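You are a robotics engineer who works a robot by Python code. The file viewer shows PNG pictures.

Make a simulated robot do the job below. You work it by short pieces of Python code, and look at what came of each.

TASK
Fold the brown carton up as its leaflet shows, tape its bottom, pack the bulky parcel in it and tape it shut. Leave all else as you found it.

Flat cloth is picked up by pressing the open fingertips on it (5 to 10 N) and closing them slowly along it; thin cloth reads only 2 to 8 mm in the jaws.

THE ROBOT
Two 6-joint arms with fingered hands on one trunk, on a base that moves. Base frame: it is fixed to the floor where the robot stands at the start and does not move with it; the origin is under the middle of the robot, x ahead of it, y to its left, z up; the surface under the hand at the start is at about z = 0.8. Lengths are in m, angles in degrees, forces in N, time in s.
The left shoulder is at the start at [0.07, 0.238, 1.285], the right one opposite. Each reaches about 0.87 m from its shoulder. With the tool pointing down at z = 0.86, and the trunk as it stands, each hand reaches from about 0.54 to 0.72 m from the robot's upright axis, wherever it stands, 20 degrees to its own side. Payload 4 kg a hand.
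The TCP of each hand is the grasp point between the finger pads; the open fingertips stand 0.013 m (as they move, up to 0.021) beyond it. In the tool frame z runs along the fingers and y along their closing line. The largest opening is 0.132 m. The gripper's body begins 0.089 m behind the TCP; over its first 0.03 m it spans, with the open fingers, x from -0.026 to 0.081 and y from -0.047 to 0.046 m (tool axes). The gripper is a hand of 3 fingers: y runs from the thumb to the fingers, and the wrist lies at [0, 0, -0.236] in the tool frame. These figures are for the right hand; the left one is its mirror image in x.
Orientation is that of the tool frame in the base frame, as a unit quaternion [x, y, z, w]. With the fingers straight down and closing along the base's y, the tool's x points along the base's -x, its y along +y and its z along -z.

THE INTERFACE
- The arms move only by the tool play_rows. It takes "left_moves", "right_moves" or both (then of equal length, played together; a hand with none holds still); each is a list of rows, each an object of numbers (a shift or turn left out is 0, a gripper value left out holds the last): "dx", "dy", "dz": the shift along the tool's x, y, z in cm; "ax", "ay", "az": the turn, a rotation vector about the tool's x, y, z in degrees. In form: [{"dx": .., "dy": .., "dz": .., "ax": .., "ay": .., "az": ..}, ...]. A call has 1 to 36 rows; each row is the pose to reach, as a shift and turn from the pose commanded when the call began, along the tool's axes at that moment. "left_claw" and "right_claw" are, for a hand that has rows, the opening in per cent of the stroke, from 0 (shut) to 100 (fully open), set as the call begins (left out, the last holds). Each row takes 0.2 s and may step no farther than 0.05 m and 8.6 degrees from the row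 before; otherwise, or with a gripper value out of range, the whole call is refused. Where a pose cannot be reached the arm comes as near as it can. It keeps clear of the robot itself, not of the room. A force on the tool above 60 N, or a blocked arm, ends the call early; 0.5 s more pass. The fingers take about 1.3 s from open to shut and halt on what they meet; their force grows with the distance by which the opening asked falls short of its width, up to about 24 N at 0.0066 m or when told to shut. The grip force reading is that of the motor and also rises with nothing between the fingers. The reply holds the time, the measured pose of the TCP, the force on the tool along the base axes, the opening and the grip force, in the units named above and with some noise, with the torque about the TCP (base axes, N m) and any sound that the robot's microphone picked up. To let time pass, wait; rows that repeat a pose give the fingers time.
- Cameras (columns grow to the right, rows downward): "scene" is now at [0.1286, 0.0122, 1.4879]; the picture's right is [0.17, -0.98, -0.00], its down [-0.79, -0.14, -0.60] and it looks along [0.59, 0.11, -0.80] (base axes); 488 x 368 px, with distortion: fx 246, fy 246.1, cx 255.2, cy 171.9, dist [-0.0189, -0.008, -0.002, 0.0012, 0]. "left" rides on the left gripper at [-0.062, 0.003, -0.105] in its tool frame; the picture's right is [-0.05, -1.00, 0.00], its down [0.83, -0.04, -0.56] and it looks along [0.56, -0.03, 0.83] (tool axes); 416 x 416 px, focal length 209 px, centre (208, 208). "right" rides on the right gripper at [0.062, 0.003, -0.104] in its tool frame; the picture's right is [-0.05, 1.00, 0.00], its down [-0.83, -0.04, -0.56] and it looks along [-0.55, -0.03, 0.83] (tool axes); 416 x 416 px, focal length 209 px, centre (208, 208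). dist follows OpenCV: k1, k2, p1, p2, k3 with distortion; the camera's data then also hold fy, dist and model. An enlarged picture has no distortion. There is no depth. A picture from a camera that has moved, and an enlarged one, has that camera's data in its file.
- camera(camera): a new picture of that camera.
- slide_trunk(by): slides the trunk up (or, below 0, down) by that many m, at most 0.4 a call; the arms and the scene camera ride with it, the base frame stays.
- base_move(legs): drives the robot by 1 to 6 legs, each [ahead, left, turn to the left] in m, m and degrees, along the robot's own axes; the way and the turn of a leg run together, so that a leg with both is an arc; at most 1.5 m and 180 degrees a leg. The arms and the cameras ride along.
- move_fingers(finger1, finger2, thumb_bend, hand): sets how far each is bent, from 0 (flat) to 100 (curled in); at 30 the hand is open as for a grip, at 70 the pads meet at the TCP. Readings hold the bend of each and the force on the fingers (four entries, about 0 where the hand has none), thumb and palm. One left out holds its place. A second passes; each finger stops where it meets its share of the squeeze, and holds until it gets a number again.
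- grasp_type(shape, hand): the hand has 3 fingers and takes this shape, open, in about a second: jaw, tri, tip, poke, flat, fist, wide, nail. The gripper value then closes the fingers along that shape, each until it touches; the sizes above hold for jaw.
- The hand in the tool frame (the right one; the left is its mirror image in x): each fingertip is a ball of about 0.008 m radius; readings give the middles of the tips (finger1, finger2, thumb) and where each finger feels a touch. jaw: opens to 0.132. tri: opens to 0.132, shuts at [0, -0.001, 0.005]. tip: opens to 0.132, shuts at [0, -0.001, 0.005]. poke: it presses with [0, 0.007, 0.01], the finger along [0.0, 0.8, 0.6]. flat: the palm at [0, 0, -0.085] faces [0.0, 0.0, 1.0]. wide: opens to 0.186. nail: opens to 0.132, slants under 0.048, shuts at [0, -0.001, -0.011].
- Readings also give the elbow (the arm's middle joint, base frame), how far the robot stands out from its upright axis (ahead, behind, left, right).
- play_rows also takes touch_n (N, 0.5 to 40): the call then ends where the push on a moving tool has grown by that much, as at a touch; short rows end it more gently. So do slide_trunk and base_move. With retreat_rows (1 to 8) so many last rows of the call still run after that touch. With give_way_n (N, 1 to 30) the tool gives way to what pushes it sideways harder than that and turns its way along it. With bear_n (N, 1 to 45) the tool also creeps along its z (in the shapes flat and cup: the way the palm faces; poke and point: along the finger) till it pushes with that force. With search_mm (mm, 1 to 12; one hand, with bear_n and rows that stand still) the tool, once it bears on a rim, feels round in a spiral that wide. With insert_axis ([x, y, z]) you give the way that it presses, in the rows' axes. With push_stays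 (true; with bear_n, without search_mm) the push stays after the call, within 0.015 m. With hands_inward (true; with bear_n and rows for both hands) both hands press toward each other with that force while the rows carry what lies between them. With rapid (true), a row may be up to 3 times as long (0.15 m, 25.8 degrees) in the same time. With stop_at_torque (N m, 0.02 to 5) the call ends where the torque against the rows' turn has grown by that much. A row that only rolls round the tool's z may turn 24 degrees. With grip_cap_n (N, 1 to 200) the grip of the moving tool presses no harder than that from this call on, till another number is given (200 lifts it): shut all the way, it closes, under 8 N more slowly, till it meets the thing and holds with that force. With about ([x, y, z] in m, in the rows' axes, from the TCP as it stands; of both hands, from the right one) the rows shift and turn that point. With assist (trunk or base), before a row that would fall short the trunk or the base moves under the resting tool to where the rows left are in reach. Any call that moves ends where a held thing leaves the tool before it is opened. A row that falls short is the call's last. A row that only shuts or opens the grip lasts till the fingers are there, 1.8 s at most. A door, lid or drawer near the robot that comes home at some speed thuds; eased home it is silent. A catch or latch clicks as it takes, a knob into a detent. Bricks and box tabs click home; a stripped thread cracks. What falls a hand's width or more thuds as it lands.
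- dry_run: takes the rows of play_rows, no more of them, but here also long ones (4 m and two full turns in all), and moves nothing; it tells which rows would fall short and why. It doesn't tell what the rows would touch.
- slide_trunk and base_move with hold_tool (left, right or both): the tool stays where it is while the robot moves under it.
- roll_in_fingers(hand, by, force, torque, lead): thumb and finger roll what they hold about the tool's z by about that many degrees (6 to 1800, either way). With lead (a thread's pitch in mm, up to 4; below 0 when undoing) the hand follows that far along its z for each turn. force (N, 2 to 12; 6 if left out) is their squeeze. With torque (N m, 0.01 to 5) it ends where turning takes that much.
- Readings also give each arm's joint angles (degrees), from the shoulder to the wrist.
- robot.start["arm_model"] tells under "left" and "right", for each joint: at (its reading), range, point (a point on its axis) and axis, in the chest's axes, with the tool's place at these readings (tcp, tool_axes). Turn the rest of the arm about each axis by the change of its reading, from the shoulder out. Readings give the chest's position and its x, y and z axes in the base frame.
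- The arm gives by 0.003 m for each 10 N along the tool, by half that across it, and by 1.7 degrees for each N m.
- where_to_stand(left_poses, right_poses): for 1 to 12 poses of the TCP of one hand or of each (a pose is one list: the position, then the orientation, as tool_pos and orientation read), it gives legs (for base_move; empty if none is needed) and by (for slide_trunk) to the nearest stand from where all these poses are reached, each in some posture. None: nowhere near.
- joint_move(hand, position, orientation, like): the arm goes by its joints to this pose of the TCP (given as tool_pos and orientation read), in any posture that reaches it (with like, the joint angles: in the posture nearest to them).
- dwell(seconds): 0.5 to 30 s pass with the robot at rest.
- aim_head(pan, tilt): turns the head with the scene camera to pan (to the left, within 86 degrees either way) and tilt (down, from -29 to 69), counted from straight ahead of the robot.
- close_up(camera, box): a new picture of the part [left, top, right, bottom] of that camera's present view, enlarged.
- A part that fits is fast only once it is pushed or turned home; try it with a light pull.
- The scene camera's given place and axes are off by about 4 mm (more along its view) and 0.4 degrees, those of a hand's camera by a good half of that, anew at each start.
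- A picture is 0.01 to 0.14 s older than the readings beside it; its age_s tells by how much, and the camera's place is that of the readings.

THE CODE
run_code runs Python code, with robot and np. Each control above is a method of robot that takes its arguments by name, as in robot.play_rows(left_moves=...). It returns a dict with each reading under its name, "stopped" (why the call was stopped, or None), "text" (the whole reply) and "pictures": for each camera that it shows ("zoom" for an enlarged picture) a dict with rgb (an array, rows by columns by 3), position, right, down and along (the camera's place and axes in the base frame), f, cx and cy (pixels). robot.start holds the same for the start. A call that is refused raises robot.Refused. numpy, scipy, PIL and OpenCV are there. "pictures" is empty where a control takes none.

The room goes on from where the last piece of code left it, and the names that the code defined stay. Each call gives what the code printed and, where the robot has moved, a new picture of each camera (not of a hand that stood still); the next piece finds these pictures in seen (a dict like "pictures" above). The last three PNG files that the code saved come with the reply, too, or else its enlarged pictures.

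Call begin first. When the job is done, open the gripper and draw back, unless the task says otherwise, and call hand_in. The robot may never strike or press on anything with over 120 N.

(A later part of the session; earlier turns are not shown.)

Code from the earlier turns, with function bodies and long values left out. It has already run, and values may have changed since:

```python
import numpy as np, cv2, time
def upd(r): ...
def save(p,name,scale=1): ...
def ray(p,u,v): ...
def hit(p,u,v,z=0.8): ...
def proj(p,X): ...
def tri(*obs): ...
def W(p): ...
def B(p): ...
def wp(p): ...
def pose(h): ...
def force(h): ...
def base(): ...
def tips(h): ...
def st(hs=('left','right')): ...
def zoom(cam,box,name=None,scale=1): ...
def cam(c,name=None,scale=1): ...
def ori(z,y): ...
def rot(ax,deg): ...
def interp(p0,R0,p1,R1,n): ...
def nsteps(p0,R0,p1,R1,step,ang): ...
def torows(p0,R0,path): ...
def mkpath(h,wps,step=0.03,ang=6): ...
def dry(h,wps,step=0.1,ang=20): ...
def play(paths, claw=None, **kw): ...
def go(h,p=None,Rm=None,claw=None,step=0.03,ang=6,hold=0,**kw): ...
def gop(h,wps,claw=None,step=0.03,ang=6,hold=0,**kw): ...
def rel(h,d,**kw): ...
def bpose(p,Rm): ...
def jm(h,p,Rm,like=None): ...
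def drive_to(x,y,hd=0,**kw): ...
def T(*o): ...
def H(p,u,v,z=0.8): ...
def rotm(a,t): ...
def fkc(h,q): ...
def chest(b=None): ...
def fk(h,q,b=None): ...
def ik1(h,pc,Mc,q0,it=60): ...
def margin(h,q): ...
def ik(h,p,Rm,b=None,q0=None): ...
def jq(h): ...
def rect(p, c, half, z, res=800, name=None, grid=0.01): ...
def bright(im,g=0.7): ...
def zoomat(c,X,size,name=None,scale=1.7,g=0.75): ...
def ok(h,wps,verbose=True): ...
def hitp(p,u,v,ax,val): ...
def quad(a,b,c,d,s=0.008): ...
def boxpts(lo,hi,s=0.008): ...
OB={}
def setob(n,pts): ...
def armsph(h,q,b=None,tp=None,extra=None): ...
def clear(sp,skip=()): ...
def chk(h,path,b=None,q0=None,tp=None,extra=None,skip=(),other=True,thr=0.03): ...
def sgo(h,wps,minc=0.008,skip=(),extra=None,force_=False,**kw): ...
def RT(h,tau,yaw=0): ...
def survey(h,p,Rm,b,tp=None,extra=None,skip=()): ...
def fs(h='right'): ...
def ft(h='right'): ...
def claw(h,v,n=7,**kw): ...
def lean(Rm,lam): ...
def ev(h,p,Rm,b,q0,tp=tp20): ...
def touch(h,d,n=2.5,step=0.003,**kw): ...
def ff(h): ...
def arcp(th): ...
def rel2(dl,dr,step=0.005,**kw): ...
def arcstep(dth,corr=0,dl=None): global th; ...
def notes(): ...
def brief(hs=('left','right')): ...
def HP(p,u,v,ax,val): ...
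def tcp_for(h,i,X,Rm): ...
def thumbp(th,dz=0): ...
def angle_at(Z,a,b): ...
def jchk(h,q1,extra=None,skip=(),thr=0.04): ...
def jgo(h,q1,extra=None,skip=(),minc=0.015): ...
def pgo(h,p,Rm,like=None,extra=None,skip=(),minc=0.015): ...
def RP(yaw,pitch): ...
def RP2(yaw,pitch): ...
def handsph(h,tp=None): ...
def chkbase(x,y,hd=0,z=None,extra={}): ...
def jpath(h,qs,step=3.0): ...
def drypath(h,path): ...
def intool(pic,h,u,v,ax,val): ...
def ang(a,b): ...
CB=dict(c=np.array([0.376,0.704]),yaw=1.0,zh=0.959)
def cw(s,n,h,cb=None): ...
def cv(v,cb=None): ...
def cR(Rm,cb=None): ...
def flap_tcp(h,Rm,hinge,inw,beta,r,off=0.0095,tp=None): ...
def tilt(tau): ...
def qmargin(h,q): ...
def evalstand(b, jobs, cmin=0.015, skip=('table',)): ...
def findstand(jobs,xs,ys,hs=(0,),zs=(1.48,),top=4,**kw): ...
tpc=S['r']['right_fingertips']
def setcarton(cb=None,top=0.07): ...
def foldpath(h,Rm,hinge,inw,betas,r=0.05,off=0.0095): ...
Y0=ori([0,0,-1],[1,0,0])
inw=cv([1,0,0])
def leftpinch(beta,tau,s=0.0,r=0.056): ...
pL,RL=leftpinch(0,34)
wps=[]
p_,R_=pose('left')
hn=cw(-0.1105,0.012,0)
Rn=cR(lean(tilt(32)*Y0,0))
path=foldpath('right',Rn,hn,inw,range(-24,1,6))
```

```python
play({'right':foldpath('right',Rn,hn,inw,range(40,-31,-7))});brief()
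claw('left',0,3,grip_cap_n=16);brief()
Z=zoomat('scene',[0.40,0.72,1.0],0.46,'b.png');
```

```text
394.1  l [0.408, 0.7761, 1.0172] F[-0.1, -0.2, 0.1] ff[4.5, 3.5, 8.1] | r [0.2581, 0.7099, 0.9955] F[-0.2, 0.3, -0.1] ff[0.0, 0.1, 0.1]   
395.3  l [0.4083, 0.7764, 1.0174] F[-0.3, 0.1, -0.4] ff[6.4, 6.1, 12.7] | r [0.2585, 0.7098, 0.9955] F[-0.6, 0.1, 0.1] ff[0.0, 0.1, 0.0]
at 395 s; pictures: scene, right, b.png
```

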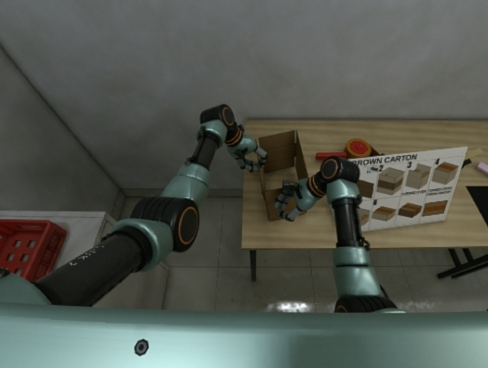

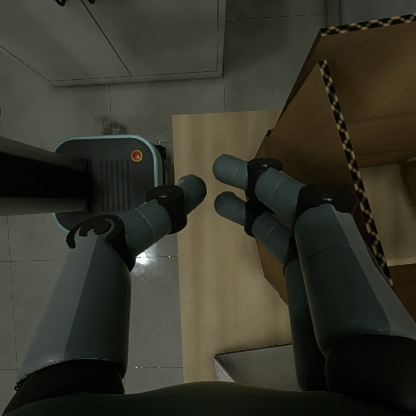

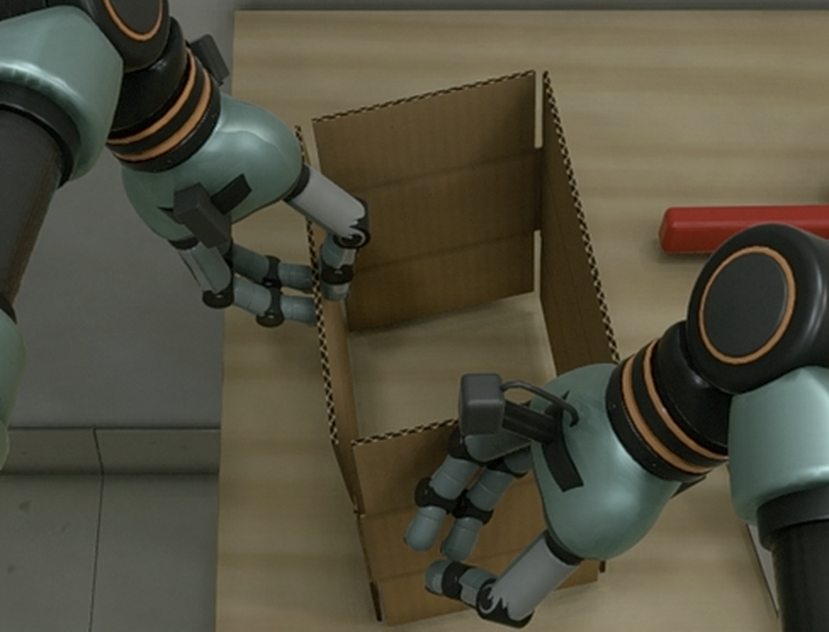

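```python
def shortjobs(cb,tau=35,lam=0,betas=(-22,45,115)):
    t=cv([1,0,0],cb);jobs=[]
    for h,sg,q0 in (('right',1,[35,0,0,70,40,-90,0]),('left',-1,[35,0,0,70,40,-90,0])):
        Rm=rot([0,0,1],cb['yaw']-90)*lean(tilt(sg*tau)*Y0,lam)
        hg=cw(-sg*0.1105,0,0,cb)
        jobs.append((h,[(flap_tcp(h,Rm,hg,sg*t,b_,0.05,tp=tpc),Rm) for b_ in betas],q0,tpc,None))
    return jobs
for yaw,c in ((90,(0.33,0.70)),(60,(0.36,0.69)),(40,(0.38,0.68))):
    cb=dict(c=np.array(c),yaw=yaw,zh=0.959);print(yaw)
    findstand(shortjobs(cb),np.arange(-0.3,-0.05,0.04),np.arange(0.65,1.02,0.05),(0,-15,-30),(1.48,),skip=('table','carton'),top=2);
```

```text
90
8.8 [-0.26, 0.75, 0.0, 1.48] [[[37, 10, 0, 48, 43, -91, -8], [38, 1, 0, 40, 36, -81, -7]], [[35, 0, 0, 53, 35, -88, -1], [40, -9, 0, 35, 29, -74, -2]]]
8.8 [-0.26, 0.7, 0.0, 1.48] [[[36, 5, 0, 51, 39, -90, -4], [38, -4, 0, 39, 33, -78, -4]], [[36, 5, 0, 52, 39, -90, -4], [38, -4, 0, 39, 32, -78, -4]]]
60
13.4 [-0.14, 1.0, -30.0, 1.48] [[[35, 7, 0, 51, 41, -90, -5], [37, -2, 0, 41, 34, -80, -5]], [[35, 3, 0, 53, 38, -90, -3], [38, -6, 0, 39, 31, -77, -3]]]
12.4 [-0.18, 0.95, -30.0, 1.48] [[[37, 1, 0, 49, 36, -87, -2], [43, -8, 0, 29, 31, -72, -4]], [[39, 10, 0, 45, 42, -89, -9], [41, 0, 0, 35, 36, -79, -8]]]
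40
0.6 [-0.06, 0.85, -15.0, 1.48] [[[-20, 14, 0, 119, 40, -75, 40], [-10, -6, 0, 104, 24, -75, 31]], [[54, -5, 0, 19, 27, -92, -34], [39, -13, 0, 36, 21, -92, -28]]]
0.5 [-0.06, 0.95, -30.0, 1.48] [[[1, 9, 0, 100, 42, -87, 24], [6, -6, 0, 86, 27, -81, 19]], [[42, 2, 0, 40, 34, -96, -22], [37, -7, 0, 42, 28, -89, -18]]]
at 395 s; pictures: none, as the robot has not moved
```

```python
sgo('right',[([0.25,0.66,1.08],lean(Rn,10)),([0.33,0.55,1.2],lean(tilt(30)*Y0,35))],skip=('carton',))
pL,RL=pose('left');c0=np.array([0.412,0.70,0])
def turnpose(k,c1=(0.33,0.69),dyaw=87):
    Rz=rot([0,0,1],dyaw*k);c=c0+(np.array([*c1,0])-c0)*k
    return c+Rz.apply(pL-c0)+[0,0,0.002],Rz*RL
for ks in ((0,0.25,0.5),(0.5,0.75,1),(0,0.5,1)):
    print(ks);findstand([('left',[turnpose(k) for k in ks],jq('left'),tpc,None)],np.arange(-0.4,-0.15,0.04),np.arange(0.5,0.8,0.05),(0,),(1.48,),skip=('table','carton'),top=2);
st()
Z=zoomat('scene',[0.40,0.72,1.0],0.46,'b.png');
```

```text
(0, 0.25, 0.5)
23.5 [-0.2, 0.5, 0.0, 1.48] [[[43, 15, 0, 43, 39, -92, 80], [5, 17, 0, 99, 36, -83, 139]]]
20.5 [-0.2, 0.55, 0.0, 1.48] [[[40, 10, 0, 49, 36, -92, 85], [5, 8, 0, 101, 27, -85, 138]]]
(0.5, 0.75, 1)
-10.8 [-0.2, 0.5, 0.0, 1.48] [[[5, 17, 0, 99, 36, -83, 139], [-12, -13, 0, 118, -10, -78, 172]]]
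-14.5 [-0.16, 0.5, 0.0, 1.48] [[[-2, 20, 0, 107, 38, -81, 142], [-20, -16, 0, 124, -10, -76, 169]]]
(0, 0.5, 1)
-10.8 [-0.2, 0.5, 0.0, 1.48] [[[43, 15, 0, 43, 39, -92, 80], [-12, -13, 0, 118, -10, -78, 172]]]
-14.5 [-0.16, 0.5, 0.0, 1.48] [[[32, 17, 0, 60, 43, -96, 86], [-20, -16, 0, 124, -10, -76, 169]]]
t 398.5 stopped None base [-0.202, 0.788, 0.3] chest z 1.4797
  left [0.4084, 0.775, 1.0171] x [-1.0, -0.03, -0.0] y [-0.02, 0.88, -0.48] z [0.01, -0.48, -0.88] F [0.4, 0.2, -0.2] M [0.08, 0.05, -0.01] gap 0.0045 gf 16.3 ff [6.9, 6.3, 0.1, 0.1, 13.4, 0.0] J [40.8, -14.1, 0.0, 47.0, 17.5, -83.4, 99.0]
  right [0.3298, 0.5501, 1.2009] x [-0.28, 0.87, 0.41] y [0.82, -0.0, 0.57] z [0.49, 0.5, -0.71] F [-0.1, -0.4, -0.5] M [0.02, -0.01, 0.03] gap 0.0042 gf 0.0 ff [0.0, 0.1, 0.0, 0.0, 0.0, 0.1] J [8.8, 35.7, 0.0, 118.6, 60.6, -80.2, 13.2]
at 398 s; pictures: scene, right, b.png
```

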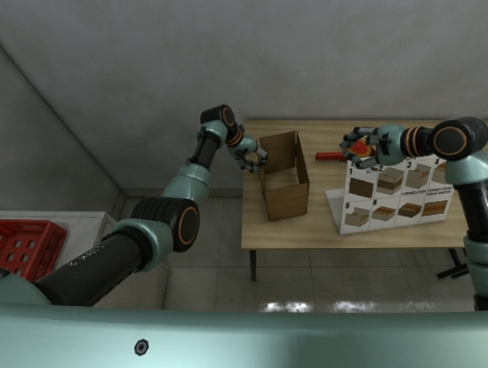

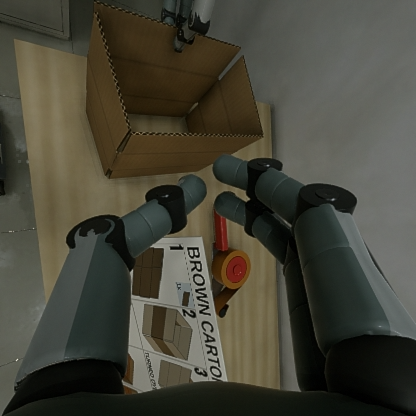

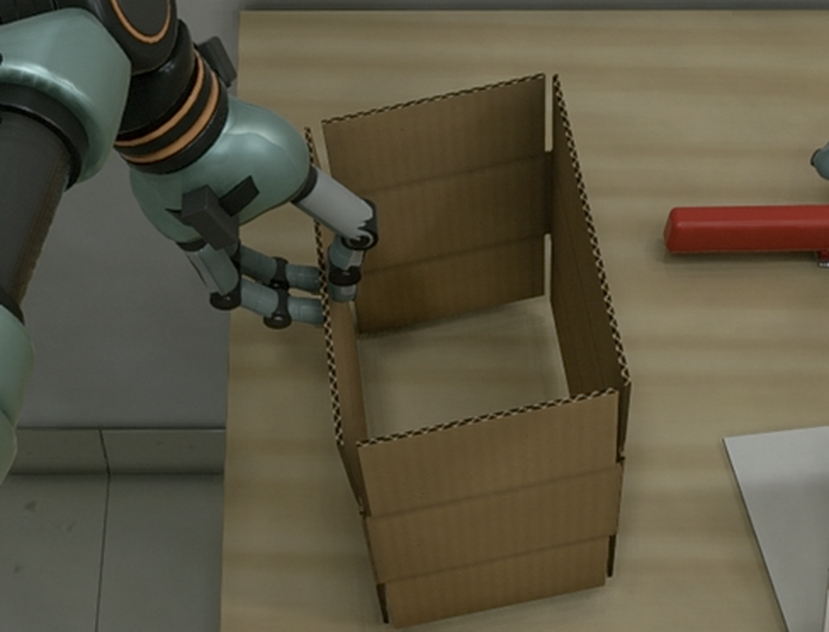

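```python
del OB['carton']
b=base()
for k in np.linspace(0,1,5): print(np.round(min(clear(armsph('right',jq('right'),(b[0],b[1]-0.26*k,0,1.48))).values()),3),end=' ')
upd(robot.base_move(legs=[[0,-0.25,0]],hold_tool='left'));brief('left')
sgo('left',[turnpose(k) for k in (0.1,0.2,0.3,0.4)],step=0.008,ang=3);brief('left')
upd(robot.base_move(legs=[[-0.12,-0.04,0]],hold_tool='left'));brief('left')
for kk in (0.8,0.85,0.9): print(kk,chk('left',mkpath('left',[turnpose(k) for k in np.linspace(0.5,kk,5)])))
Z=zoomat('scene',[0.38,0.70,1.0],0.46,'b.png');
```

```text
0.166 0.16 0.164 0.167 0.172 403.8  l [0.4086, 0.7819, 1.018] F[-0.7, -0.6, 0.9] ff[6.8, 6.0, 12.5]   
407.2  l [0.3335, 0.7549, 1.0187] F[-0.1, 0.1, -0.6] ff[6.8, 6.1, 12.8]   
410.2  l [0.333, 0.7531, 1.019] F[-0.2, 0.1, -0.9] ff[6.8, 5.8, 12.5]   
0.8 {'err': np.float64(0.0), 'marg': np.float64(10.9), 'q': [15.0, 2.0, 0.0, 90.0, 11.0, -77.0, 161.0], 'near': {}}
0.85 {'err': np.float64(0.0), 'marg': np.float64(6.5), 'q': [13.0, -0.0, 0.0, 92.0, 7.0, -77.0, 165.0], 'near': {}}
0.9 {'err': np.float64(0.0), 'marg': np.float64(2.4), 'q': [12.0, -3.0, 0.0, 93.0, 2.0, -77.0, 170.0], 'near': {}}
at 410 s; pictures: scene, right, left, b.png
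```

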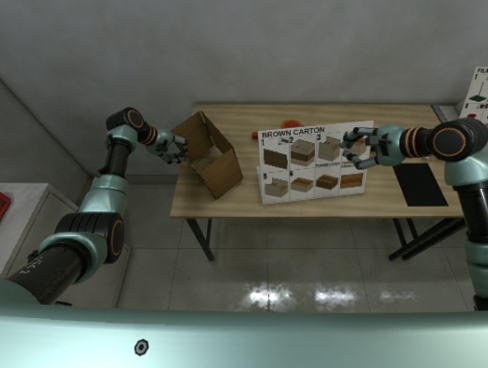

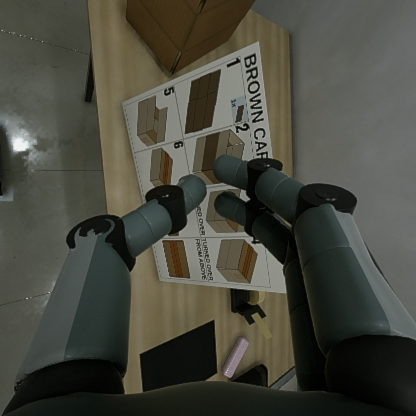

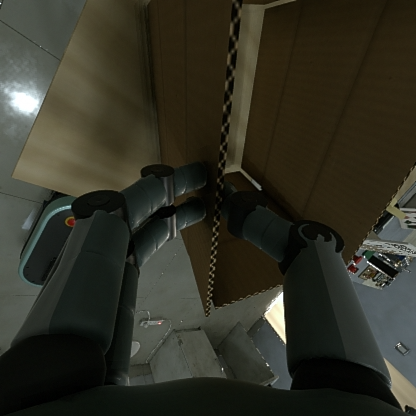

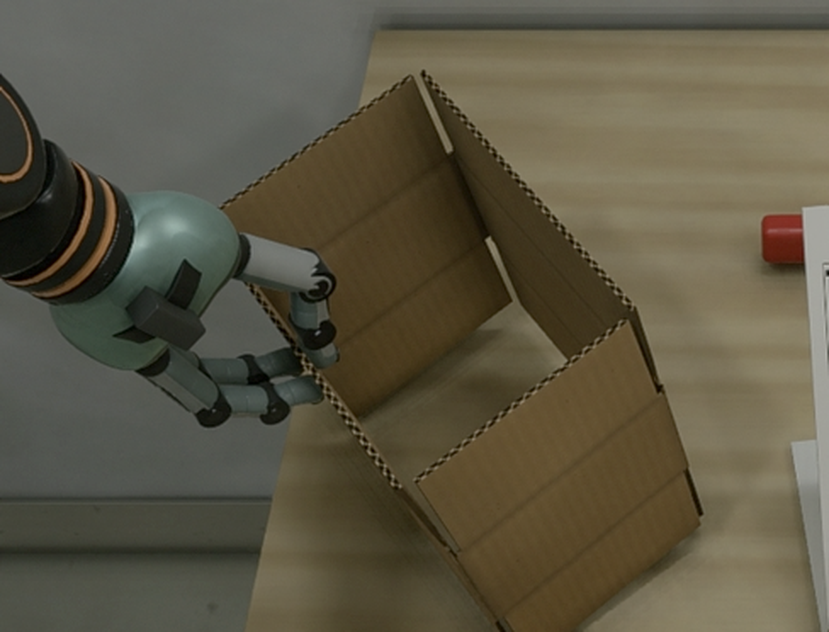

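```python
sgo('left',[turnpose(k) for k in np.linspace(0.5,0.87,5)],step=0.008,ang=3);brief('left')
rel('left',[0,0,-0.002]);claw('left',18,5,grip_cap_n=200);brief('left')
p_,R_=pose('left')
sgo('left',[(p_+[-0.005,0,0.05],R_),(p_+[0.0,0.16,0.1],rot([0,0,1],-30)*R_)],step=0.02);st('left')
Z=zoomat('scene',[0.34,0.69,0.97],0.46,'b.png');
```

```text
413.6  l [0.2665, 0.7082, 1.0194] F[-0.9, 1.0, -0.2] ff[6.7, 6.2, 12.7]   
416.1  l [0.267, 0.7083, 1.0156] F[0.8, 0.8, 0.7] ff[0.1, 0.0, 0.2]   
t 419.5 stopped None base [-0.325, 0.499, 0.5] chest z 1.4784
  left [0.2663, 0.8673, 1.1144] x [-0.68, -0.73, 0.0] y [-0.65, 0.59, -0.48] z [0.35, -0.33, -0.88] F [-0.9, -0.5, 0.4] M [-0.02, 0.01, 0.02] gap 0.0227 gf 0.0 ff [0.0, 0.0, 0.0, 0.1, 0.0, 0.0] J [22.3, 33.6, 0.0, 86.3, 52.8, -88.2, 138.1]
at 420 s; pictures: scene, left, b.png
```

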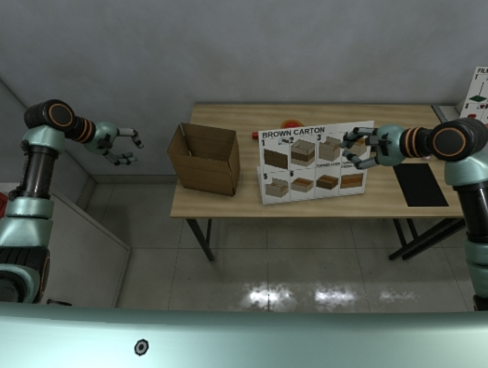

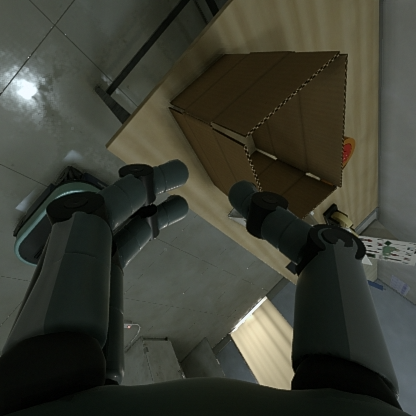

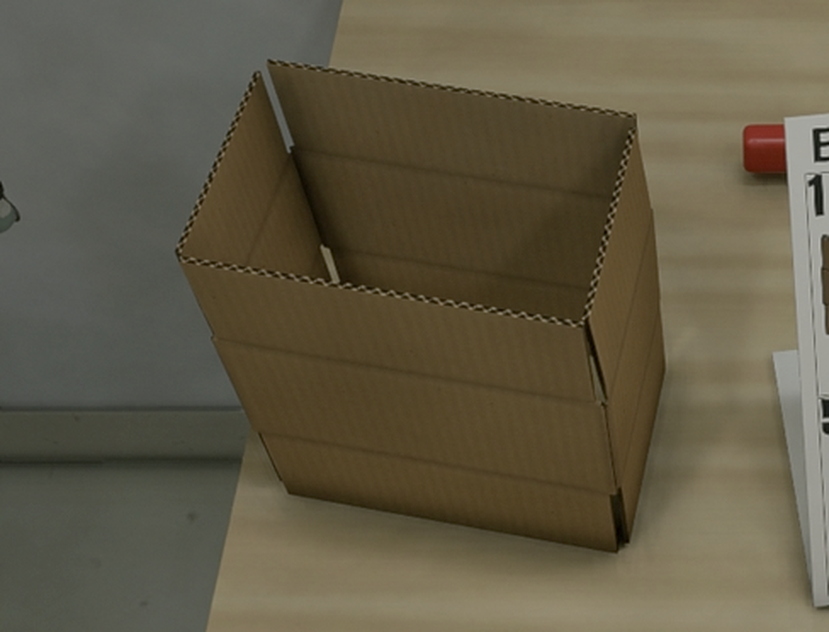

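```python
P={k:HP(Z,*uv,2,1.029) for k,uv in dict(Nl=(180,258),Nr=(582,324),Fl=(269,62),Fr=(636,116),Lf=(259,73),Ln=(178,253),Rf=(635,123),Rn=(588,320)).items()}
for k,v in P.items(): print(k,v)
print(ang(P['Nr'],P['Nl']),ang(P['Fr'],P['Fl']),ang(P['Ln'],P['Lf']),ang(P['Rn'],P['Rf']),np.mean(list(P.values()),0))
print(HP(Z,289,493,2,0.8),HP(Z,616,552,2,0.8))
```

```text
Nl [0.3352 0.8019 1.029 ]
Nr [0.2938 0.5929 1.029 ]
Fl [0.4773 0.7814 1.029 ]
Fr [0.4365 0.573  1.029 ]
Lf [0.4686 0.7854 1.029 ]
Ln [0.3385 0.8036 1.029 ]
Rf [0.4312 0.5733 1.029 ]
Rn [0.2963 0.5901 1.029 ]
(np.float64(78.8), np.float64(0.2131)) (np.float64(78.9), np.float64(0.2124)) (np.float64(-8.0), np.float64(0.1314)) (np.float64(-7.1), np.float64(0.1359)) [0.384675 0.6877   1.029   ]
[0.333  0.8002 0.8   ] [0.2918 0.5929 0.8   ]
at 420 s; pictures: none, as the robot has not moved
```

```python
CB.update(c=np.array([0.384,0.688]),yaw=78.8);setcarton()
for tau,lam in ((35,0),(32,10)):
    out=findstand(shortjobs(CB,tau,lam),np.arange(-0.28,-0.1,0.03),np.arange(0.7,0.95,0.04),(0,-11),(1.48,),skip=('table','carton'),top=3);
```

```text
-1.5 [-0.16, 0.9, -11.0, 1.48] [[[35, 16, 0, 50, 48, -93, -11], [34, 6, 0, 47, 40, -85, -9]], [[32, -6, 0, 57, 30, -88, 2], [39, -14, 0, 36, 25, -72, 2]]]
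-1.5 [-0.19, 0.86, -11.0, 1.48] [[[39, 11, 0, 44, 43, -90, -10], [40, 2, 0, 36, 37, -80, -9]], [[37, -1, 0, 49, 34, -87, -2], [44, -10, 0, 28, 30, -71, -3]]]
-1.5 [-0.13, 0.74, 0.0, 1.48] [[[8, 16, 0, 89, 50, -90, 13], [11, 1, 0, 80, 35, -85, 10]], [[30, -1, 0, 61, 34, -97, -8], [29, -11, 0, 54, 25, -87, -8]]]
2.6 [-0.22, 0.86, -11.0, 1.48] [[[37, 10, 0, 49, 41, -82, -12], [38, 0, 0, 41, 34, -72, -12]], [[36, -2, 0, 52, 31, -80, -6], [42, -10, 0, 33, 26, -64, -6]]]
2.6 [-0.19, 0.74, 0.0, 1.48] [[[14, 12, 0, 84, 42, -83, 7], [17, -1, 0, 73, 29, -76, 5]], [[36, -1, 0, 52, 32, -85, -15], [36, -10, 0, 43, 25, -75, -14]]]
2.6 [-0.25, 0.78, -11.0, 1.48] [[[39, 1, 0, 47, 34, -78, -8], [47, -8, 0, 24, 30, -62, -10]], [[41, 7, 0, 43, 39, -80, -13], [44, -2, 0, 29, 33, -67, -13]]]
at 420 s; pictures: none, as the robot has not moved
```

```python
def shortposes(cb,h,tau,lam,betas,r=0.05):
    sg=1 if h=='right' else -1;t=cv([1,0,0],cb)
    Rm=rot([0,0,1],cb['yaw']-90)*lean(tilt(sg*tau)*Y0,lam)
    hg=cw(-sg*0.1105,-0.0007*lam,0,cb)
    return [(flap_tcp(h,Rm,hg,sg*t,b_,r,tp=tpc),Rm) for b_ in betas]
q0=[35,0,0,70,40,-90,0]
for tr,lr,tl in ((22,10,38),(25,15,38),(18,10,40)):
    jobs=[('right',shortposes(CB,'right',tr,lr,(-22,45,115)),q0,tpc,None),('left',shortposes(CB,'left',tl,0,(-22,45,115)),q0,tpc,None)]
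    print(tr,lr,tl);out=findstand(jobs,np.arange(-0.28,-0.1,0.03),np.arange(0.7,0.95,0.04),(0,-11),(1.48,),skip=('table','carton'),top=2);
```

```text
22 10 38
2.0 [-0.16, 0.78, 0.0, 1.48] [[[10, 14, 0, 91, 34, -88, 11], [13, -1, 0, 82, 19, -81, 9]], [[39, -4, 0, 44, 34, -90, -10], [42, -12, 0, 30, 30, -77, -11]]]
2.0 [-0.16, 0.74, 0.0, 1.48] [[[10, 8, 0, 93, 27, -89, 12], [13, -7, 0, 81, 13, -81, 9]], [[39, 0, 0, 45, 37, -92, -13], [39, -9, 0, 36, 31, -81, -12]]]
25 15 38
1.8 [-0.16, 0.74, 0.0, 1.48] [[[7, 9, 0, 95, 31, -83, 10], [10, -5, 0, 84, 17, -75, 6]], [[39, 0, 0, 45, 37, -92, -13], [39, -9, 0, 36, 31, -81, -12]]]
1.8 [-0.16, 0.9, -11.0, 1.48] [[[23, 15, 0, 72, 41, -83, -8], [22, 3, 0, 68, 29, -77, -8]], [[32, -5, 0, 56, 34, -87, 1], [39, -13, 0, 35, 29, -71, -1]]]
18 10 40
3.1 [-0.16, 0.78, 0.0, 1.48] [[[11, 12, 0, 92, 27, -90, 12], [13, -3, 0, 82, 13, -83, 10]], [[40, -3, 0, 42, 37, -90, -12], [43, -11, 0, 27, 33, -76, -13]]]
3.1 [-0.16, 0.9, -11.0, 1.48] [[[25, 12, 0, 72, 29, -89, -4], [24, 0, 0, 67, 18, -82, -3]], [[32, -4, 0, 55, 36, -87, 0], [39, -13, 0, 34, 32, -71, -3]]]
at 420 s; pictures: none, as the robot has not moved
```

```python
Rg=rot([0,0,1],-11.2)*lean(Y0,8)
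pg=cw(0,0.0715,0.035)
print(pg,np.round(ik('left',pg,Rg)))
sgo('left',[(pg+[-0.01,0.08,0.085],rot([0,0,1],60)*lean(Y0,20)),(pg+[-0.008,0.0,0.075],Rg)],claw=20,minc=0.005);st('left')
Z=zoomat('scene',[0.34,0.69,0.97],0.4,'b.png');
```

```text
[0.31386171 0.70188776 0.994     ] [[ 38.  -3.   0.  55.  -1. -85.  -9.]]
near {'carton': 0.029}
t 426.2 stopped None base [-0.325, 0.499, 0.5] chest z 1.4794
  left [0.3055, 0.7033, 1.0705] x [0.19, 0.98, 0.01] y [0.97, -0.19, 0.14] z [0.14, -0.02, -0.99] F [-0.0, -0.1, -0.2] M [-0.01, -0.02, 0.05] gap 0.0261 gf 0.0 ff [0.0, 0.0, 0.0, 0.0, 0.1, 0.0] J [36.2, -3.8, 0.0, 71.4, -2.2, -99.5, -9.9]
at 426 s; pictures: scene, left, b.png
```

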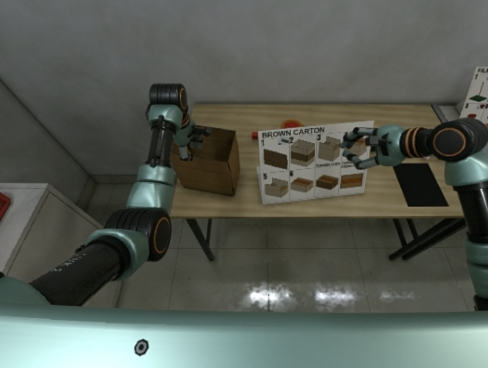

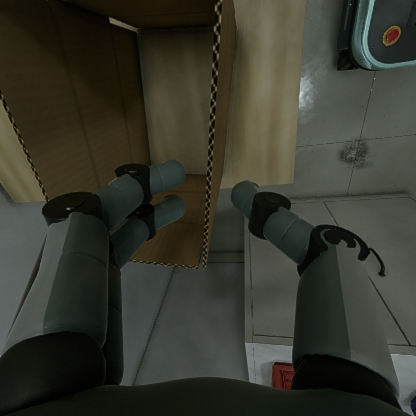

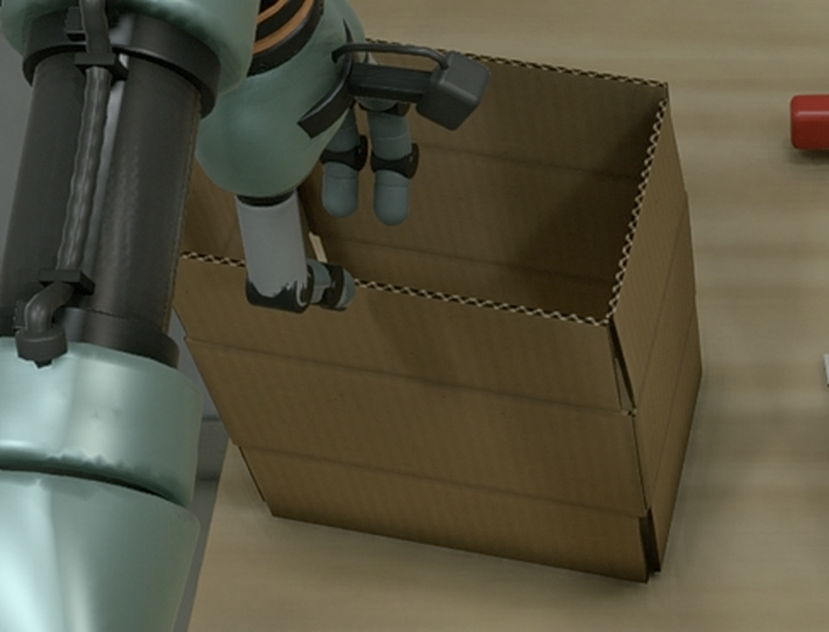

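```python
Rg=rot([0,0,1],-11.2)*lean(Y0,2);pg=cw(0,0.0715,0.0)
sgo('left',[(pg+[0,0,0.07],Rg),(pg,Rg)],skip=('carton',),step=0.006,touch_n=2.5);brief('left')
claw('left',0,6,grip_cap_n=15);brief('left')
sgo('left',[([0.255,0.705,0.962],rot([0,0,1],12)*Rg)],skip=('carton',),step=0.008,ang=1.5);brief('left')
rel('left',[0,0,-0.003]);claw('left',15,5,grip_cap_n=200)
rel('left',[0,0,0.10],step=0.02)
CB.update(c=np.array([0.327,0.705]),yaw=90);setcarton()
sgo('left',[([0.28,0.86,1.12],lean(tilt(-30)*Y0,10))],claw=3);st('left')
Z=zoomat('scene',[0.32,0.70,0.97],0.46,'b.png');
```

```text
431.2  l [0.3138, 0.6996, 0.9586] F[-0.6, 0.9, -0.9] ff[0.0, 0.0, 0.0]   
434.5  l [0.3149, 0.6987, 0.9593] F[-0.6, 0.7, 0.0] ff[6.9, 7.4, 14.2]   
437.5  l [0.2532, 0.7077, 0.9622] F[-0.2, 0.4, 0.2] ff[7.1, 7.2, 14.6]   
near {'carton': 0.025}
t 443.4 stopped None base [-0.325, 0.499, 0.5] chest z 1.4787
  left [0.2788, 0.864, 1.1194] x [0.09, 0.86, -0.49] y [0.98, 0.0, 0.17] z [0.15, -0.5, -0.85] F [-0.3, -1.0, 0.3] M [-0.0, -0.01, -0.01] gap 0.0043 gf 0.2 ff [0.0, 0.0, 0.0, 0.0, 0.0, 0.0] J [37.1, 29.8, 0.0, 63.6, 56.2, -99.4, -9.4]
at 443 s; pictures: scene, left, b.png
```

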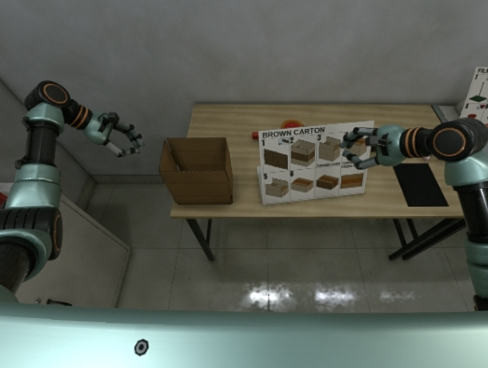

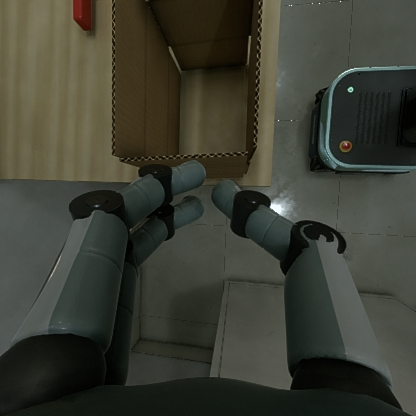

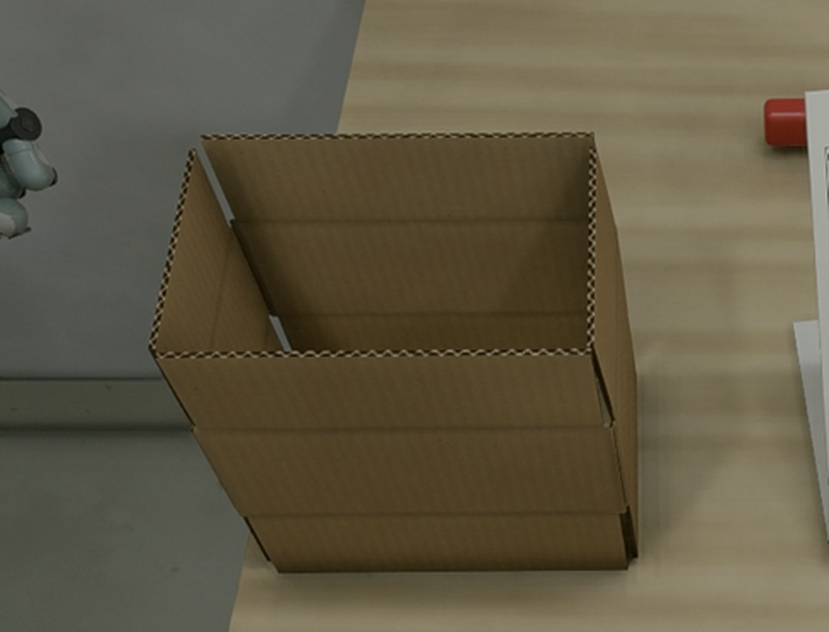

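```python
P={k:HP(Z,*uv,2,1.029) for k,uv in dict(Nl=(158,356),Nr=(592,351),Fl=(202,136),Fr=(594,134),Lf=(194,151),Ln=(152,349),Rf=(592,147),Rn=(592,346)).items()}
for k,v in P.items(): print(k,v)
print(ang(P['Nr'],P['Nl']),ang(P['Fr'],P['Fl']),ang(P['Ln'],P['Lf']),ang(P['Rn'],P['Rf']),np.mean(list(P.values()),0))
CB.update(c=np.mean(list(P.values()),0)[:2],yaw=ang(P['Nr'],P['Nl'])[0]);setcarton()
for tr,lr,tl in ((30,5,33),):
    jobs=[('right',shortposes(CB,'right',tr,lr,(-25,45,115)),q0,tpc,None),('left',shortposes(CB,'left',tl,5,(-25,45,115)),q0,tpc,None)]
    out=findstand(jobs,np.arange(-0.32,-0.15,0.03),np.arange(0.66,0.8,0.02),(0,),(1.48,),skip=('table','carton'),top=3);
```

```text
Nl [0.2551 0.8109 1.029 ]
Nr [0.2591 0.5972 1.029 ]
Fl [0.4011 0.82   1.029 ]
Fr [0.4035 0.6066 1.029 ]
Lf [0.3901 0.822  1.029 ]
Ln [0.2593 0.8148 1.029 ]
Rf [0.394 0.607 1.029]
Rn [0.2621 0.5974 1.029 ]
(np.float64(91.1), np.float64(0.2137)) (np.float64(90.6), np.float64(0.2134)) (np.float64(3.2), np.float64(0.131)) (np.float64(4.2), np.float64(0.1322)) [0.3280375 0.7094875 1.029    ]
12.3 [-0.29, 0.74, 0.0, 1.48] [[[41, 7, 0, 43, 35, -84, -10], [44, -3, 0, 31, 30, -72, -9]], [[38, 1, 0, 49, 34, -83, -4], [44, -8, 0, 29, 29, -68, -5]]]
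12.3 [-0.29, 0.72, 0.0, 1.48] [[[41, 5, 0, 44, 34, -84, -9], [44, -5, 0, 30, 28, -71, -8]], [[38, 3, 0, 48, 36, -83, -6], [43, -6, 0, 32, 30, -70, -6]]]
12.3 [-0.29, 0.7, 0.0, 1.48] [[[40, 3, 0, 45, 32, -83, -7], [45, -6, 0, 28, 27, -69, -7]], [[38, 5, 0, 48, 38, -84, -7], [42, -4, 0, 33, 32, -71, -7]]]
at 443 s; pictures: none, as the robot has not moved
```

```python
print(chkbase(-0.28,0.72,0))
drive_to(-0.28,0.72,0)
SP={h:(lambda bs,h=h,ta=ta,r=0.05: shortposes(CB,h,ta,5,bs,r)) for h,ta in (('right',30),('left',33))}
for h in ('left','right'):
    p_,R_=SP[h]([-25])[0]
    sgo(h,[(p_+[0,0,0.08],R_),(p_,R_)],minc=0.002,step=0.02)
st()
Z=zoomat('scene',[0.32,0.71,0.97],0.46,'b.png');
```

```text
{}
near {'carton': 0.021}
near {'leaflet': 0.03, 'carton': 0.021}
t 453.0 stopped None base [-0.278, 0.722, -0.1] chest z 1.4786
  left [0.3292, 0.8641, 0.9987] x [0.03, 0.84, -0.54] y [1.0, 0.02, 0.09] z [0.09, -0.54, -0.84] F [0.5, 0.4, -0.3] M [0.01, -0.02, 0.01] gap 0.0043 gf 0.1 ff [0.1, 0.1, 0.0, 0.0, 0.0, 0.0] J [32.6, 3.7, 0.0, 57.8, 36.2, -86.4, -3.3]
  right [0.3345, 0.5565, 0.9991] x [-0.06, 0.86, 0.5] y [1.0, 0.02, 0.09] z [0.06, 0.5, -0.86] F [-0.0, -0.3, 0.8] M [0.03, -0.0, 0.03] gap 0.0042 gf 0.1 ff [0.0, 0.0, 0.0, 0.0, 0.0, 0.0] J [34.9, 5.0, 0.0, 55.0, 34.5, -87.5, -6.0]
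at 453 s; pictures: scene, right, left, b.png
```

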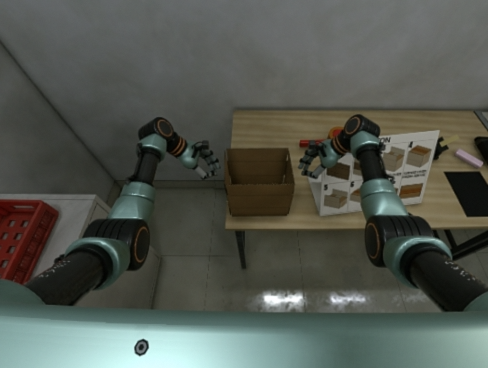

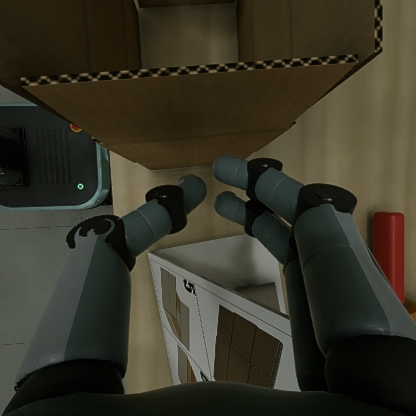

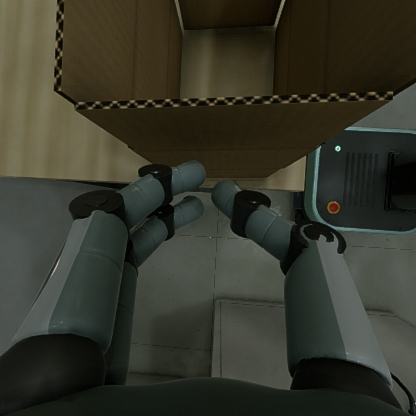

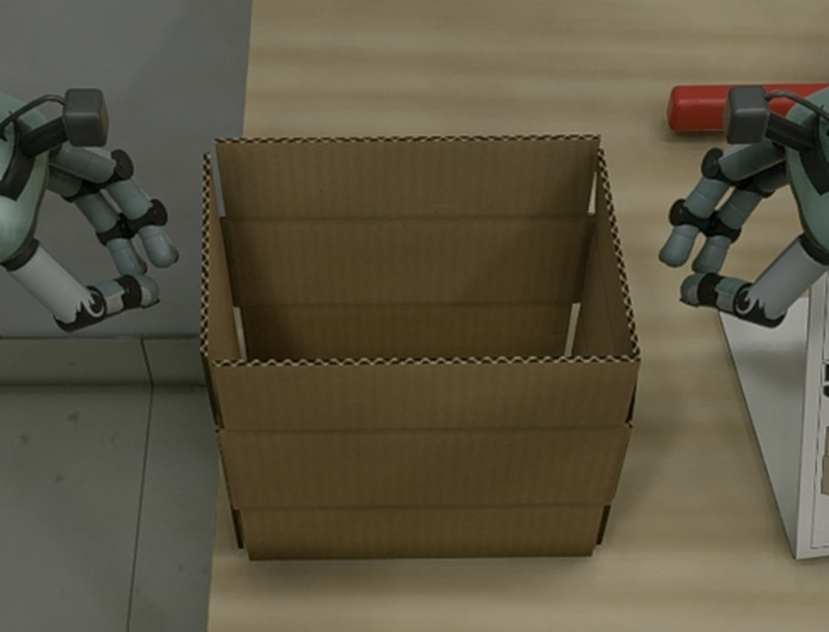

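```python
def fold2(bs,**kw):
    r=play({h:SP[h](list(bs)) for h in ('left','right')},**kw);print(list(bs)[-1],end=' ');brief();return r
fold2(range(-20,1,5));fold2(range(5,21,5));fold2(range(25,46,5))
Z=zoomat('scene',[0.32,0.71,0.97],0.4,'b.png');
```

```text
0 454.4  l [0.33, 0.8412, 1.0124] F[-0.0, 0.7, 1.0] ff[0.6, 0.0, 0.0] | r [0.3338, 0.5742, 1.0123] F[-0.1, -0.3, -0.3] ff[0.5, 0.1, 0.0]   
20 455.7  l [0.3293, 0.8244, 1.0168] F[0.6, 4.2, 0.9] ff[3.6, 0.0, 0.0] | r [0.335, 0.5982, 1.0155] F[0.0, -2.6, 0.2] ff[3.6, 0.1, 0.0]   
45 457.4  l [0.3289, 0.7937, 1.0076] F[-0.9, 3.6, 0.2] ff[2.5, 0.1, 0.0] | r [0.3321, 0.6248, 1.0086] F[1.0, -2.1, 0.6] ff[2.4, 0.0, 0.0]
at 457 s; pictures: scene, right, left, b.png
```

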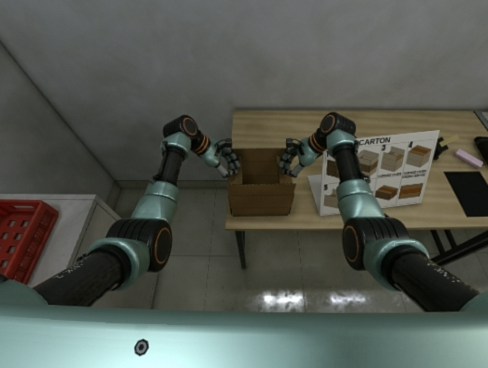

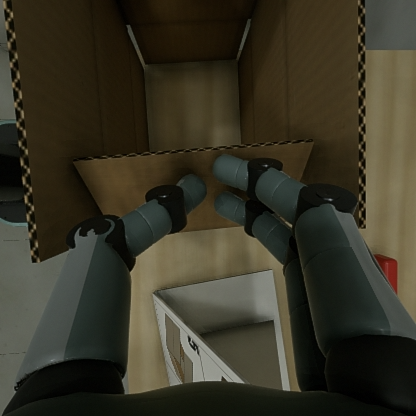

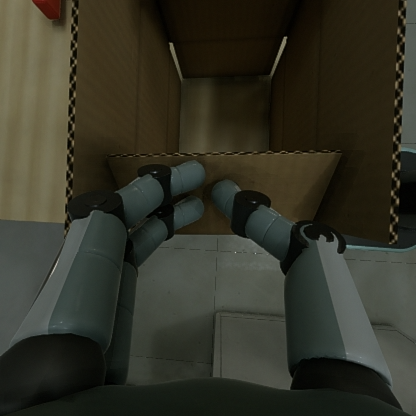

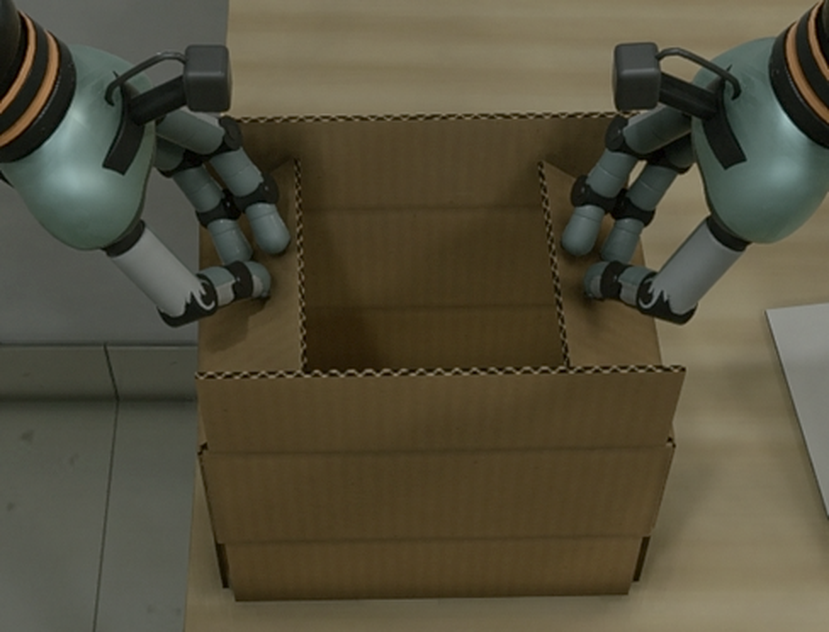

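```python
fold2(range(50,71,5));fold2(range(75,91,5));fold2([95,100,104,108,112])
Z=zoomat('scene',[0.32,0.71,0.97],0.4,'a.png');
upd(robot.dwell(seconds=1));brief()
for bs in ([106,100],[94,88],[82,76],[70,64],[58,52]): 
    fold2(bs)
    if max(ff('left')[:2]+ff('right')[:2])<0.2: break
rel2([0,0.02,0.06],[0,-0.02,0.06],step=0.02)
Z=zoomat('scene',[0.32,0.71,0.97],0.4,'b.png');
```

```text
70 458.8  l [0.3323, 0.7798, 0.9904] F[0.5, 2.8, 4.0] ff[0.0, 4.8, 0.1] | r [0.3326, 0.6396, 0.9917] F[-1.5, -3.1, 3.2] ff[0.0, 0.4, 2.7]   
90 459.9  l [0.3291, 0.7727, 0.9802] F[-0.2, 1.6, 3.8] ff[0.0, 3.6, 0.0] | r [0.3333, 0.6483, 0.9774] F[-0.7, -1.9, 3.2] ff[0.0, 3.9, 0.0]   
112 461.4  l [0.3295, 0.768, 0.9598] F[0.3, -0.0, 3.6] ff[0.1, 2.8, 0.0] | r [0.3321, 0.6492, 0.962] F[-0.9, 0.4, 3.2] ff[0.0, 3.4, 0.0]   
462.4  l [0.3298, 0.7678, 0.9595] F[0.0, -0.7, 3.1] ff[0.0, 2.7, 0.1] | r [0.3326, 0.6492, 0.9616] F[0.2, 0.1, 3.5] ff[0.0, 2.9, 0.0]   
100 463.1  l [0.3305, 0.7697, 0.9702] F[0.5, -0.6, 2.1] ff[0.0, 2.1, 0.0] | r [0.3323, 0.649, 0.9686] F[1.0, 0.7, 1.5] ff[0.0, 1.8, 0.1]   
88 464.0  l [0.3305, 0.7743, 0.9784] F[0.5, -0.0, 1.0] ff[0.1, 1.1, 0.1] | r [0.3329, 0.6455, 0.9784] F[-0.4, -0.0, 1.3] ff[0.0, 1.1, 0.0]   
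76 464.9  l [0.3293, 0.7768, 0.9881] F[-0.2, 0.1, 0.5] ff[0.0, 0.2, 0.1] | r [0.3331, 0.6414, 0.9873] F[0.4, -0.3, 0.0] ff[0.0, 0.3, 0.0]   
64 465.6  l [0.3295, 0.7822, 0.9939] F[-1.0, 0.9, -0.7] ff[0.0, 0.0, 0.0] | r [0.3329, 0.6382, 0.9927] F[-0.9, -0.5, 0.2] ff[0.0, 0.1, 0.0]
at 467 s; pictures: scene, right, left, a.png, b.png
```

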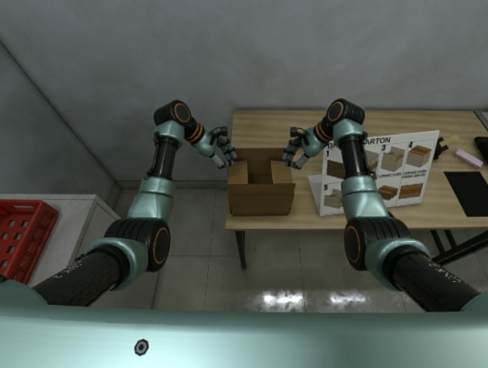

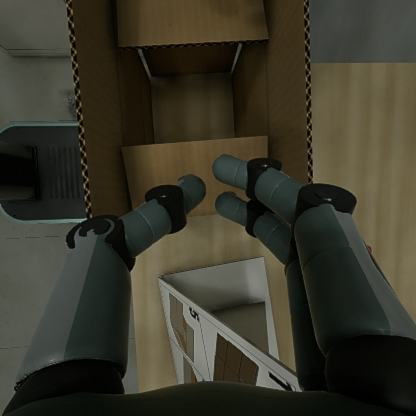

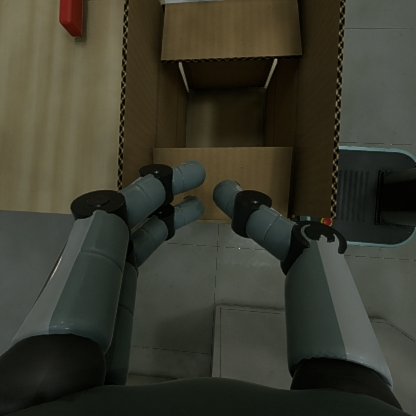

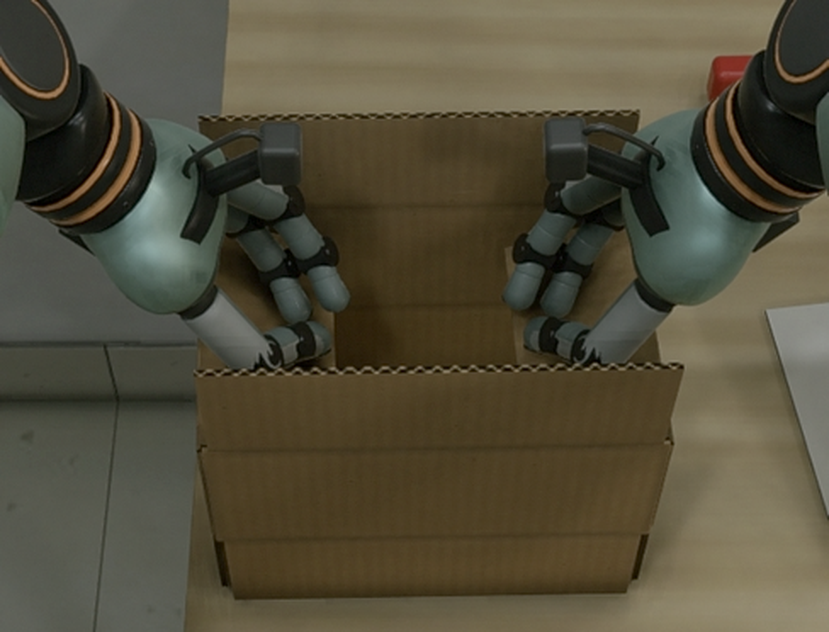

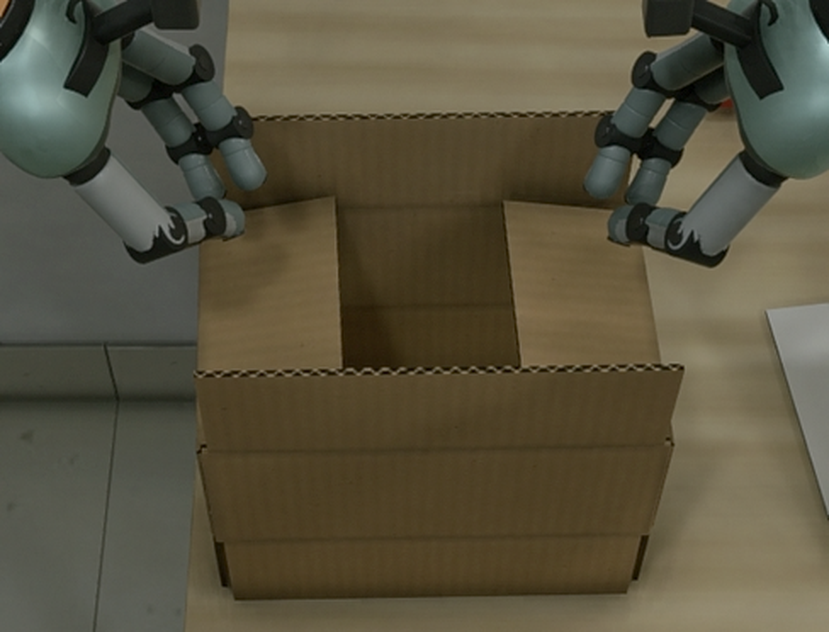

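```python
rel2([0,-0.02,-0.055],[0,0.02,-0.055],step=0.02)
fold2(range(70,111,10));fold2([115,120,124]);upd(robot.dwell(seconds=1));brief()
for bs in ([116,108],[102,96],[93,90],[87,84],[81,78]): 
    fold2(bs)
    if max(ff('left')[:2]+ff('right')[:2])<0.2: break
rel2([0,0.03,0.09],[0,-0.03,0.09],step=0.02)
Z=zoomat('scene',[0.32,0.71,0.97],0.4,'b.png');
```

```text
110 469.5  l [0.3327, 0.769, 0.9636] F[-1.2, 0.5, 2.7] ff[0.0, 2.2, 0.1] | r [0.3331, 0.65, 0.9628] F[0.5, 0.1, 2.2] ff[0.0, 2.4, 0.0]   
124 470.6  l [0.3317, 0.7691, 0.9533] F[-0.4, -0.9, 3.4] ff[0.0, 3.1, 0.1] | r [0.3324, 0.647, 0.9528] F[-0.1, 0.9, 3.3] ff[0.0, 3.3, 0.0]   
471.6  l [0.3317, 0.7697, 0.9529] F[0.9, -2.1, 1.5] ff[0.0, 3.0, 0.1] | r [0.3323, 0.6472, 0.9524] F[-1.3, 1.7, 1.6] ff[0.0, 3.0, 0.1]   
108 472.5  l [0.3303, 0.7714, 0.9632] F[0.2, -0.3, 1.9] ff[0.1, 2.0, 0.0] | r [0.3331, 0.6497, 0.9634] F[0.4, 1.1, 1.9] ff[0.0, 2.0, 0.0]   
96 473.6  l [0.329, 0.7702, 0.9728] F[-0.3, -0.9, 1.0] ff[0.0, 1.2, 0.0] | r [0.333, 0.648, 0.9724] F[-0.5, 0.8, 1.4] ff[0.0, 0.7, 0.0]   
90 474.4  l [0.3327, 0.7724, 0.9794] F[-0.7, -0.1, 0.7] ff[0.0, 0.4, 0.0] | r [0.3327, 0.6462, 0.9775] F[-0.2, -0.2, 0.8] ff[0.0, 0.3, 0.0]   
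84 475.3  l [0.3287, 0.7747, 0.9811] F[0.4, 0.9, -0.3] ff[0.1, 0.4, 0.0] | r [0.3344, 0.6455, 0.9824] F[-0.1, -0.8, -0.6] ff[0.1, 0.1, 0.0]   
78 476.0  l [0.3301, 0.776, 0.9864] F[0.6, -0.1, -0.8] ff[0.0, 0.0, 0.0] | r [0.3319, 0.6422, 0.9862] F[0.8, 0.8, -0.6] ff[0.0, 0.0, 0.0]
at 478 s; pictures: scene, right, left, b.png
```

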